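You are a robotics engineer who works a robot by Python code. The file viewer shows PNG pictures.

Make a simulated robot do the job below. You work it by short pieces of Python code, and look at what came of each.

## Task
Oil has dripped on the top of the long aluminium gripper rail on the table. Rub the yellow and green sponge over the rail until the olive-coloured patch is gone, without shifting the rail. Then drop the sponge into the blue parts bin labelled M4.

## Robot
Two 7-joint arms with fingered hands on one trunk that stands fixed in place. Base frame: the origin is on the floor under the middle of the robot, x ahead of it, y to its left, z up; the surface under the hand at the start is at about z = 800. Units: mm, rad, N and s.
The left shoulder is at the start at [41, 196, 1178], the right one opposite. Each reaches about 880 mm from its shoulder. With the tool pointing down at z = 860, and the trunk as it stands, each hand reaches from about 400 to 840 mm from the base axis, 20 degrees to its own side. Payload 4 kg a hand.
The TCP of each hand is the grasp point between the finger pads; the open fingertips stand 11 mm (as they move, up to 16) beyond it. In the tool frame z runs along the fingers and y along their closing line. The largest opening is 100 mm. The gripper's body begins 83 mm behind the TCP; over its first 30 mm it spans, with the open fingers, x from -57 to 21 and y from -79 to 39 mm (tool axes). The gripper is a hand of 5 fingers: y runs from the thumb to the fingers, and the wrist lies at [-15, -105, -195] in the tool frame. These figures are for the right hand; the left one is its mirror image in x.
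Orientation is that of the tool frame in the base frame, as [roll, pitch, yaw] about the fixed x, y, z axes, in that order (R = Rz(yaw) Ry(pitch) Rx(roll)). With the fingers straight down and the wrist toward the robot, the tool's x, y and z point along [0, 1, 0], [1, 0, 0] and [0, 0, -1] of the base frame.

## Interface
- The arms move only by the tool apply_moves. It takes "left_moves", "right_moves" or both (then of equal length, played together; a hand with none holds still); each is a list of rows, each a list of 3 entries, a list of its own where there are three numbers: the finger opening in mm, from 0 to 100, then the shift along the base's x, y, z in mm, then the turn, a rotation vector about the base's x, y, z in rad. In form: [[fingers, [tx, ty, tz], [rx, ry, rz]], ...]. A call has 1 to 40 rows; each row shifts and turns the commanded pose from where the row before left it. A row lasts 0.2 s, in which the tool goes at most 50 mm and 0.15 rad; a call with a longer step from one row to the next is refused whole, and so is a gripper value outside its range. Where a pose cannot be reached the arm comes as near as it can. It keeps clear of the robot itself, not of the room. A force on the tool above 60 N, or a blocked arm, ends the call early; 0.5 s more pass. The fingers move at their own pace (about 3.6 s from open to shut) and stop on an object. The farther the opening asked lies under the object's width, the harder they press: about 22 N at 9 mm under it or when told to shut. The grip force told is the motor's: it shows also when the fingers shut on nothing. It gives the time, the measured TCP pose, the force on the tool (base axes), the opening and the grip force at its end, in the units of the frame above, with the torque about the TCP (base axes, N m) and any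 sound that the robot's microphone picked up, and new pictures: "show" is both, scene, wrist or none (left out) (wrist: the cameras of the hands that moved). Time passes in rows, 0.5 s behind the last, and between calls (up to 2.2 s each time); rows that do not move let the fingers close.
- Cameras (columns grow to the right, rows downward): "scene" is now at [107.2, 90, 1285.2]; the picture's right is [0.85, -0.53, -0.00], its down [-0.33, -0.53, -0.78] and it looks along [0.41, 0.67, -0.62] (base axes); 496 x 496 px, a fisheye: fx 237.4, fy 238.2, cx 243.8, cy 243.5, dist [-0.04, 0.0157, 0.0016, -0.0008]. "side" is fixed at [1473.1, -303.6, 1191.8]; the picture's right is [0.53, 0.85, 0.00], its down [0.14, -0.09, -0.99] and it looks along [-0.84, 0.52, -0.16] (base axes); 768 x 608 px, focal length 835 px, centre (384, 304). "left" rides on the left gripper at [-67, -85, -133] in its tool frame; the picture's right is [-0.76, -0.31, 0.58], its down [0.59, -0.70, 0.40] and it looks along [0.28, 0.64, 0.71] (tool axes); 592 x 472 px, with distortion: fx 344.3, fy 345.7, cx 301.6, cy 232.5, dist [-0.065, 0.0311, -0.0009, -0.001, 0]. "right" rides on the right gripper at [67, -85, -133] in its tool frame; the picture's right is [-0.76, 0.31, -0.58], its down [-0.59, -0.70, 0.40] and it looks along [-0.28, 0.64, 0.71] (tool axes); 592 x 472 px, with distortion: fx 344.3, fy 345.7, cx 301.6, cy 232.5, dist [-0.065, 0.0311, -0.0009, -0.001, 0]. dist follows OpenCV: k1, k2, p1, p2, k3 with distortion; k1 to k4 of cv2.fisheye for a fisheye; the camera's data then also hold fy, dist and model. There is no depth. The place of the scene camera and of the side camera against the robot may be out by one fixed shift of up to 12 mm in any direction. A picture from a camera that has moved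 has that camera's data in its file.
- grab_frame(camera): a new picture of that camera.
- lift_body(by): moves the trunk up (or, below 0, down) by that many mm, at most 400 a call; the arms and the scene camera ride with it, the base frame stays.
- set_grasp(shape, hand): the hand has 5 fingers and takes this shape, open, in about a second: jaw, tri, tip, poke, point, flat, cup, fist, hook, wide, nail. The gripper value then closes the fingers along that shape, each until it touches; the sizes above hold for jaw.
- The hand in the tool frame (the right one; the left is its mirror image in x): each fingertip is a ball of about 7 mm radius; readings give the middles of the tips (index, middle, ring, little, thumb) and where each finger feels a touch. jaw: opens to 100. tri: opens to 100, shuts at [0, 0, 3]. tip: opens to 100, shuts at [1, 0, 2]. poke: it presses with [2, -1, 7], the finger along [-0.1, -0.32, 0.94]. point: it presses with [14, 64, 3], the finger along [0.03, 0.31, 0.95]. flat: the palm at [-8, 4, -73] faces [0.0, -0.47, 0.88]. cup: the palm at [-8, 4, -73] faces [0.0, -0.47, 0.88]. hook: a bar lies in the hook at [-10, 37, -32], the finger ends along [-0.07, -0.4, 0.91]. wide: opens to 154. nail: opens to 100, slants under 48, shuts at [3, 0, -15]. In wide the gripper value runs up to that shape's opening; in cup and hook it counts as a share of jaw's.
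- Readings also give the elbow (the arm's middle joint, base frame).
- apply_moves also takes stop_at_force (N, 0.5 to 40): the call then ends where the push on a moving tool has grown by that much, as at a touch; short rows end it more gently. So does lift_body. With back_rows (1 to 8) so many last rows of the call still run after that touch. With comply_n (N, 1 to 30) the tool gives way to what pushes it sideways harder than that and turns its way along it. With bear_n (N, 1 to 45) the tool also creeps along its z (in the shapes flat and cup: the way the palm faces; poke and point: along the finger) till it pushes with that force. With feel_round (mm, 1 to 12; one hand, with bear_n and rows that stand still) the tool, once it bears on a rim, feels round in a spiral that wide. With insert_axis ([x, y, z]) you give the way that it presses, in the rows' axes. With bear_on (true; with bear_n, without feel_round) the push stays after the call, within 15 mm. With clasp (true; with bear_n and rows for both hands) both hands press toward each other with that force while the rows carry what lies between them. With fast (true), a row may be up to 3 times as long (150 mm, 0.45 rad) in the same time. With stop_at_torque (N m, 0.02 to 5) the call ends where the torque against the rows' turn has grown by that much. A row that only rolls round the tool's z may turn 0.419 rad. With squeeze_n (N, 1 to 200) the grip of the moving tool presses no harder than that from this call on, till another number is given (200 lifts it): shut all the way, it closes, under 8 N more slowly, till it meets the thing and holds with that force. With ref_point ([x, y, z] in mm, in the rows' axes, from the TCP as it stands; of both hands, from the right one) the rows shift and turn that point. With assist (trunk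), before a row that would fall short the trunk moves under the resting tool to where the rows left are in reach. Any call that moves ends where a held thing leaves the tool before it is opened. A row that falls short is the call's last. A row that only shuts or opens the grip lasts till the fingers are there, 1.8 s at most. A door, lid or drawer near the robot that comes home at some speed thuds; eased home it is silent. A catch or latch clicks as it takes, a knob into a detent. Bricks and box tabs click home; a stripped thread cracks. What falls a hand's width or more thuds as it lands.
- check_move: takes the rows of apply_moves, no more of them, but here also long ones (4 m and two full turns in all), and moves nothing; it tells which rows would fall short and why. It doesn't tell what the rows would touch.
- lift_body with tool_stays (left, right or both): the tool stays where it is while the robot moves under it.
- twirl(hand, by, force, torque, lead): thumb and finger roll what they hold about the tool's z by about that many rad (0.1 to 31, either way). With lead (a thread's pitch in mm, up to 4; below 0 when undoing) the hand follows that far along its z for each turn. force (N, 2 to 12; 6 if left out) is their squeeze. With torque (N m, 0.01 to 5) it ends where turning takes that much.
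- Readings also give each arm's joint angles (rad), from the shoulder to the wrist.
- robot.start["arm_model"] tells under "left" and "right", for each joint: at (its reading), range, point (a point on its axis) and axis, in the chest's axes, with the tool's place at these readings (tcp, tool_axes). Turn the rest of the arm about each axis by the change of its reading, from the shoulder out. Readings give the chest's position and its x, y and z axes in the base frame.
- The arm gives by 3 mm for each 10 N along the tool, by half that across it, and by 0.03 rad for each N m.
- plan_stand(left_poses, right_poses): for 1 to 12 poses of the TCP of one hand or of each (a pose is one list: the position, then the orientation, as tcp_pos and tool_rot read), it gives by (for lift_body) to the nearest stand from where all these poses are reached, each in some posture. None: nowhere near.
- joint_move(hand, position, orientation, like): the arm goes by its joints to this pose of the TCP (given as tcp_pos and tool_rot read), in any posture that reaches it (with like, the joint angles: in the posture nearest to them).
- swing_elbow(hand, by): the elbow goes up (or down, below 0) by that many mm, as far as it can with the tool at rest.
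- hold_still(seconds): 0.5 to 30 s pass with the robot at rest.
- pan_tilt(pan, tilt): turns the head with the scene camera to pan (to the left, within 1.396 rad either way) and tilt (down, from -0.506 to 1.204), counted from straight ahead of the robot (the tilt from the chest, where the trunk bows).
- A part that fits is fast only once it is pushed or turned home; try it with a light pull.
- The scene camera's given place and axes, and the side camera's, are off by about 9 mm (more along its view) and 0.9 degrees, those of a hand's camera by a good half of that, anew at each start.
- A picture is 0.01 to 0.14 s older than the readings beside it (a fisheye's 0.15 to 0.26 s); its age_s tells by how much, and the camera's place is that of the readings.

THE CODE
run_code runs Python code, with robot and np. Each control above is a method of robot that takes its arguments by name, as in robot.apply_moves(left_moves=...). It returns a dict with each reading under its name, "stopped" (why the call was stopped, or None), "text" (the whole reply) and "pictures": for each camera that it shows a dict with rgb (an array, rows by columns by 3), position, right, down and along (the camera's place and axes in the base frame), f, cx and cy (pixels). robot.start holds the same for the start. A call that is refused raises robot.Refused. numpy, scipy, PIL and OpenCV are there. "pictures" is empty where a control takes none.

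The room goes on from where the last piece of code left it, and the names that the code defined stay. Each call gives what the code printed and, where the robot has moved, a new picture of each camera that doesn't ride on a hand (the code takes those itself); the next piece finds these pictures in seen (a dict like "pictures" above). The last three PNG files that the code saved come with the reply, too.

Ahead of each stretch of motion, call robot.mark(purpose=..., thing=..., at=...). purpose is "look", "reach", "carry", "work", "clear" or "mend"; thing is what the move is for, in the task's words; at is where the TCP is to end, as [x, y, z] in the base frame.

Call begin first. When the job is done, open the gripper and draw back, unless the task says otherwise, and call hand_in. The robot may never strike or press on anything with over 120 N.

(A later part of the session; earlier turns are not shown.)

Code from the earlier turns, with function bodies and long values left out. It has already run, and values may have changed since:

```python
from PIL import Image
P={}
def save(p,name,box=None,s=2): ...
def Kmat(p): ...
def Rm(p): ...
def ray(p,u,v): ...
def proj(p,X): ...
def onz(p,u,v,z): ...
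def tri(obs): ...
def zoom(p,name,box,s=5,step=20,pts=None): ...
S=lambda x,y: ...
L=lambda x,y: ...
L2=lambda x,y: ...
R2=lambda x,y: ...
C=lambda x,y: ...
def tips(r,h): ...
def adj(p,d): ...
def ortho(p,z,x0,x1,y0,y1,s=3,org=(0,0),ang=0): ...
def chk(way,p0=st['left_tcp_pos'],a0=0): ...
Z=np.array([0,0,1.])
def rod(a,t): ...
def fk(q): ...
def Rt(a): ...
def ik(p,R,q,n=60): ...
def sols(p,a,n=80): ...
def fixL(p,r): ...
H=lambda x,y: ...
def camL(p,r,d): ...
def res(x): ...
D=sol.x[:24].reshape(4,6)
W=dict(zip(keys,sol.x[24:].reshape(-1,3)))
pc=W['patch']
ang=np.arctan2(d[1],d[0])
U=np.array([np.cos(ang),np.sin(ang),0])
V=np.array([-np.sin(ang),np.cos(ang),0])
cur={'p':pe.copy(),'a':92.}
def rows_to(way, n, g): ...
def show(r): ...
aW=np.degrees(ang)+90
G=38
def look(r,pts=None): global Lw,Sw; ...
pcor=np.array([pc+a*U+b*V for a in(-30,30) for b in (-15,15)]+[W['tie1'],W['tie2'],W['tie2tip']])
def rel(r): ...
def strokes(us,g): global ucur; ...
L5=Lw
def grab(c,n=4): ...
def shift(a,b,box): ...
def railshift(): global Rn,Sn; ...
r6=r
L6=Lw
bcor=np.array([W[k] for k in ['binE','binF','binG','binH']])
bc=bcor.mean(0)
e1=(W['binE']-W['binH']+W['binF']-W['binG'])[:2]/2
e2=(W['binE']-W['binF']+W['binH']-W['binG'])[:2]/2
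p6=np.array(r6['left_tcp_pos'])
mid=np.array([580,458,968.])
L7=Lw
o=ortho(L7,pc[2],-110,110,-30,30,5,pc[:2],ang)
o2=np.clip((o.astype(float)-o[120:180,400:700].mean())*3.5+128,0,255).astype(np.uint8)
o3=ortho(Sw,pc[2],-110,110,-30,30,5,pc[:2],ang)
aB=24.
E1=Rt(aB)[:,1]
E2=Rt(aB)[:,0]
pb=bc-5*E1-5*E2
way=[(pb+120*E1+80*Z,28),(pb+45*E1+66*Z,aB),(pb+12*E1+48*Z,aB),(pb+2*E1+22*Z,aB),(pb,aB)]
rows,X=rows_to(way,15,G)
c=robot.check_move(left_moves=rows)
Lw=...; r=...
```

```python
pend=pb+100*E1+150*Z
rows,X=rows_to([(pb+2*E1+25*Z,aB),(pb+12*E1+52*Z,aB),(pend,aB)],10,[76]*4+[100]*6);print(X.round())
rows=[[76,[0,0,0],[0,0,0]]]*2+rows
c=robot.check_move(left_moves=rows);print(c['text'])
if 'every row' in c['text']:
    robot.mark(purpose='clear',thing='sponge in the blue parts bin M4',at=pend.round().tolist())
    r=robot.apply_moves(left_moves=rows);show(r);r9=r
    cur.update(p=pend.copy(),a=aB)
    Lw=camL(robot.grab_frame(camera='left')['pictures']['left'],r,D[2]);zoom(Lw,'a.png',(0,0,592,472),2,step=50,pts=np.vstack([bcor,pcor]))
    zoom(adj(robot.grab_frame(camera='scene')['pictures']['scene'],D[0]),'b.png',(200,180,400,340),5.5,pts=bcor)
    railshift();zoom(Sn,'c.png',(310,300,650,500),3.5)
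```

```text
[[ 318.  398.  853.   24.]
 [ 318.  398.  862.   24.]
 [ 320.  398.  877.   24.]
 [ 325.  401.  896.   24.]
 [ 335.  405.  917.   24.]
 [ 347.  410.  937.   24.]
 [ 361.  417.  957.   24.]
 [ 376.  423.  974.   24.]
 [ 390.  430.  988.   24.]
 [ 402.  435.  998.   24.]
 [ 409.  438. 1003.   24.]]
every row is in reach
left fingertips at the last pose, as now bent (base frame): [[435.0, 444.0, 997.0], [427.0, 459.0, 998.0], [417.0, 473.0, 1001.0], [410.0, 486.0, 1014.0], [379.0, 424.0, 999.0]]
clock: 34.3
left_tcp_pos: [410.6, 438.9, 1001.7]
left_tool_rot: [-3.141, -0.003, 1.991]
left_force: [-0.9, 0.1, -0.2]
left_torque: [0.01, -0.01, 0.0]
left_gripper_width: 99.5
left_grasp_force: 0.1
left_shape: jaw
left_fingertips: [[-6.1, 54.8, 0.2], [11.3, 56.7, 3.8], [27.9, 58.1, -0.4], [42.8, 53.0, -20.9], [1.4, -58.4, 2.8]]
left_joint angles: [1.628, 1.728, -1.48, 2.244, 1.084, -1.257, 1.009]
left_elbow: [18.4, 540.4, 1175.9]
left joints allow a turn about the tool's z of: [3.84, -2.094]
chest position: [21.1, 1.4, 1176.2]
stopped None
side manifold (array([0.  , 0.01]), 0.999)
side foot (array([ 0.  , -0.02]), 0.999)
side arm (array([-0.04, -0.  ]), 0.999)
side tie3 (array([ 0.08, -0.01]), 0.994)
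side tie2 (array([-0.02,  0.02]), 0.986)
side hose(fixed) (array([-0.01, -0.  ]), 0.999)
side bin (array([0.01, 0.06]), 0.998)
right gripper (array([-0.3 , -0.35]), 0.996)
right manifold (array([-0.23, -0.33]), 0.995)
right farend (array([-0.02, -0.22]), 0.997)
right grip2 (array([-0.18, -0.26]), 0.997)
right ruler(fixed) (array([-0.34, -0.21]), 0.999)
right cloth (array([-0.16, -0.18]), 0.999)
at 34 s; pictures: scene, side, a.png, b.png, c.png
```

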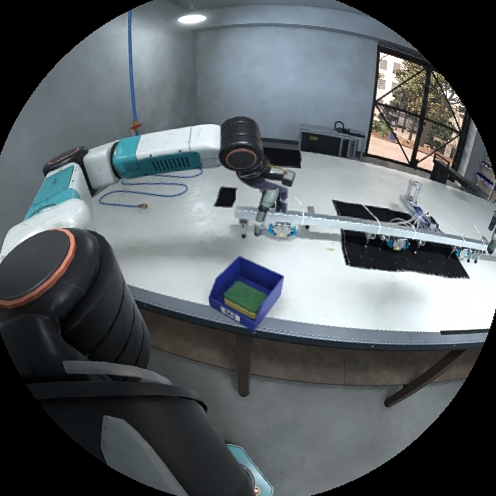

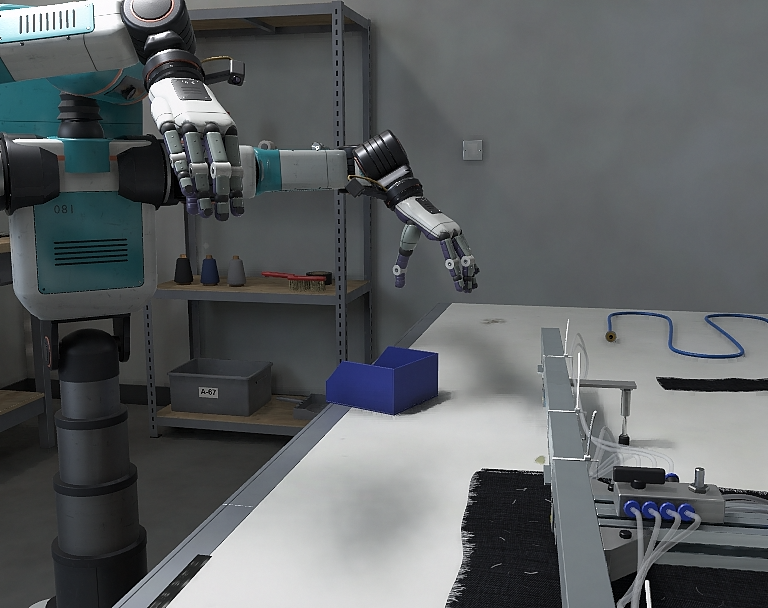

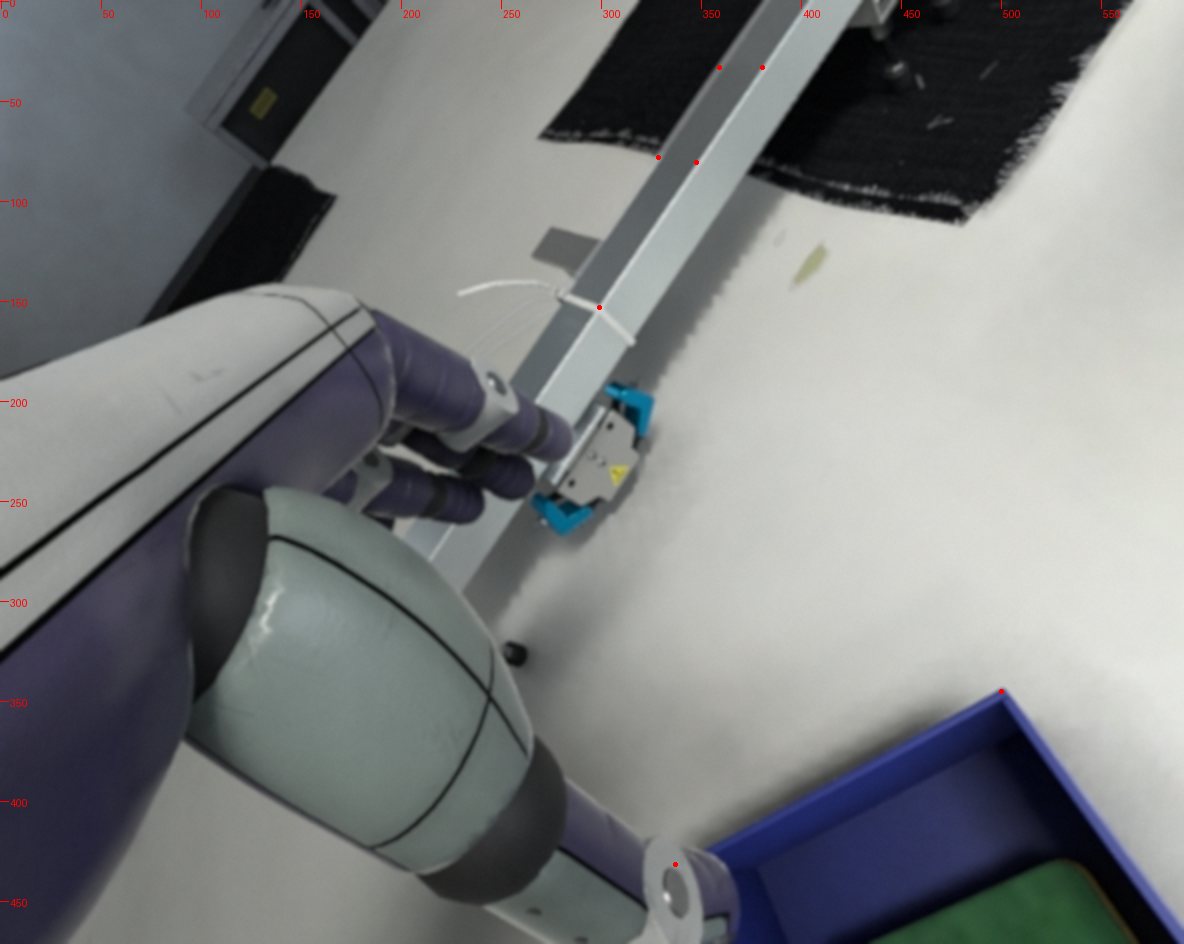

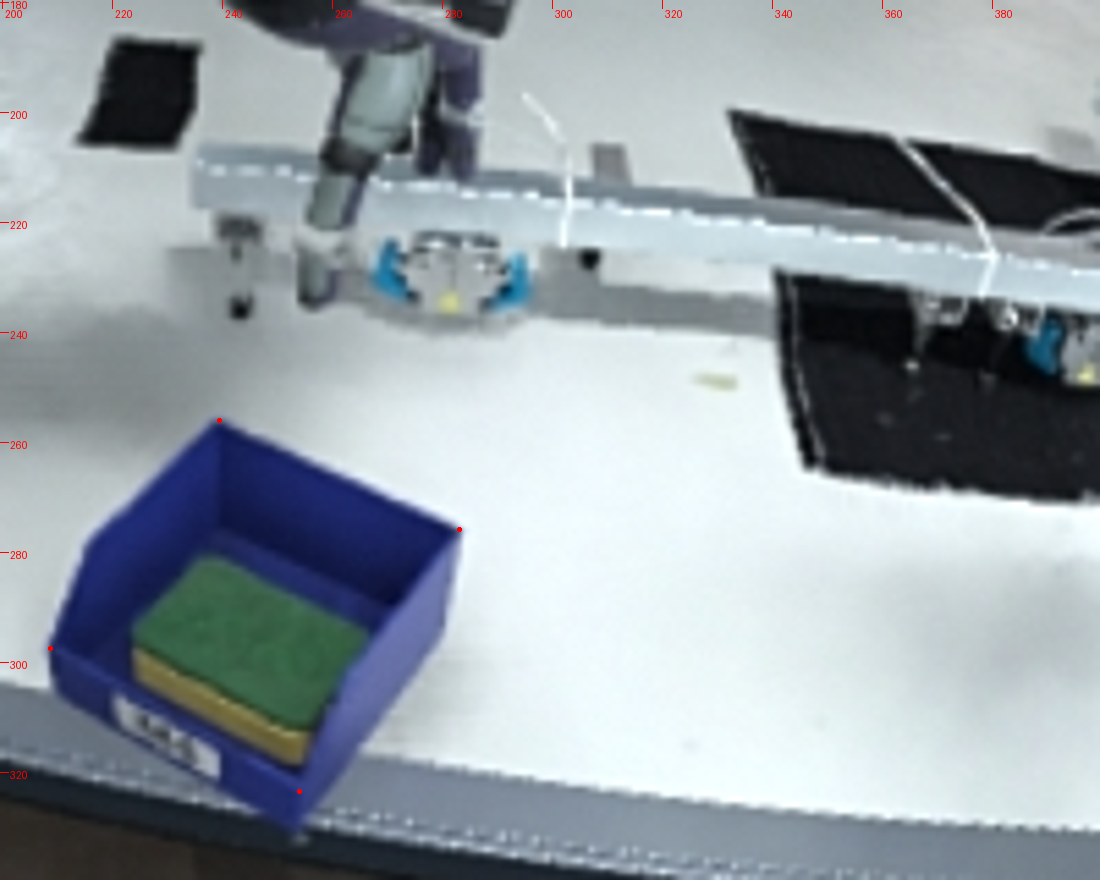

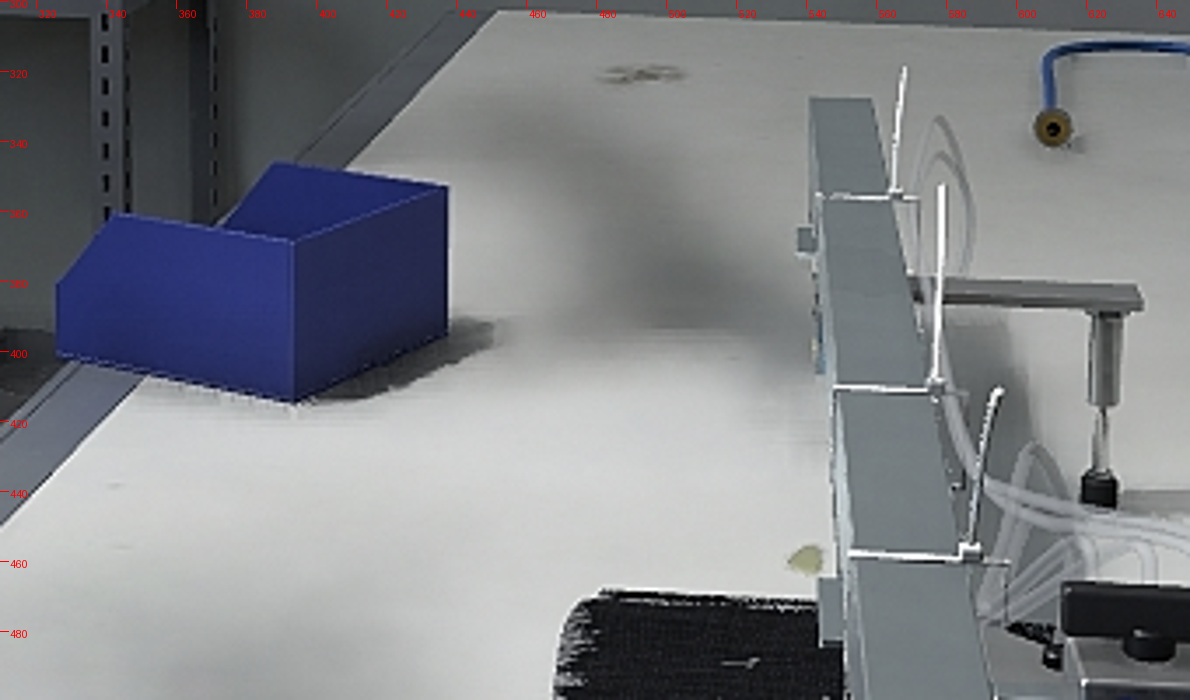

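Request:
hand_in()

```text
Handed in.
```

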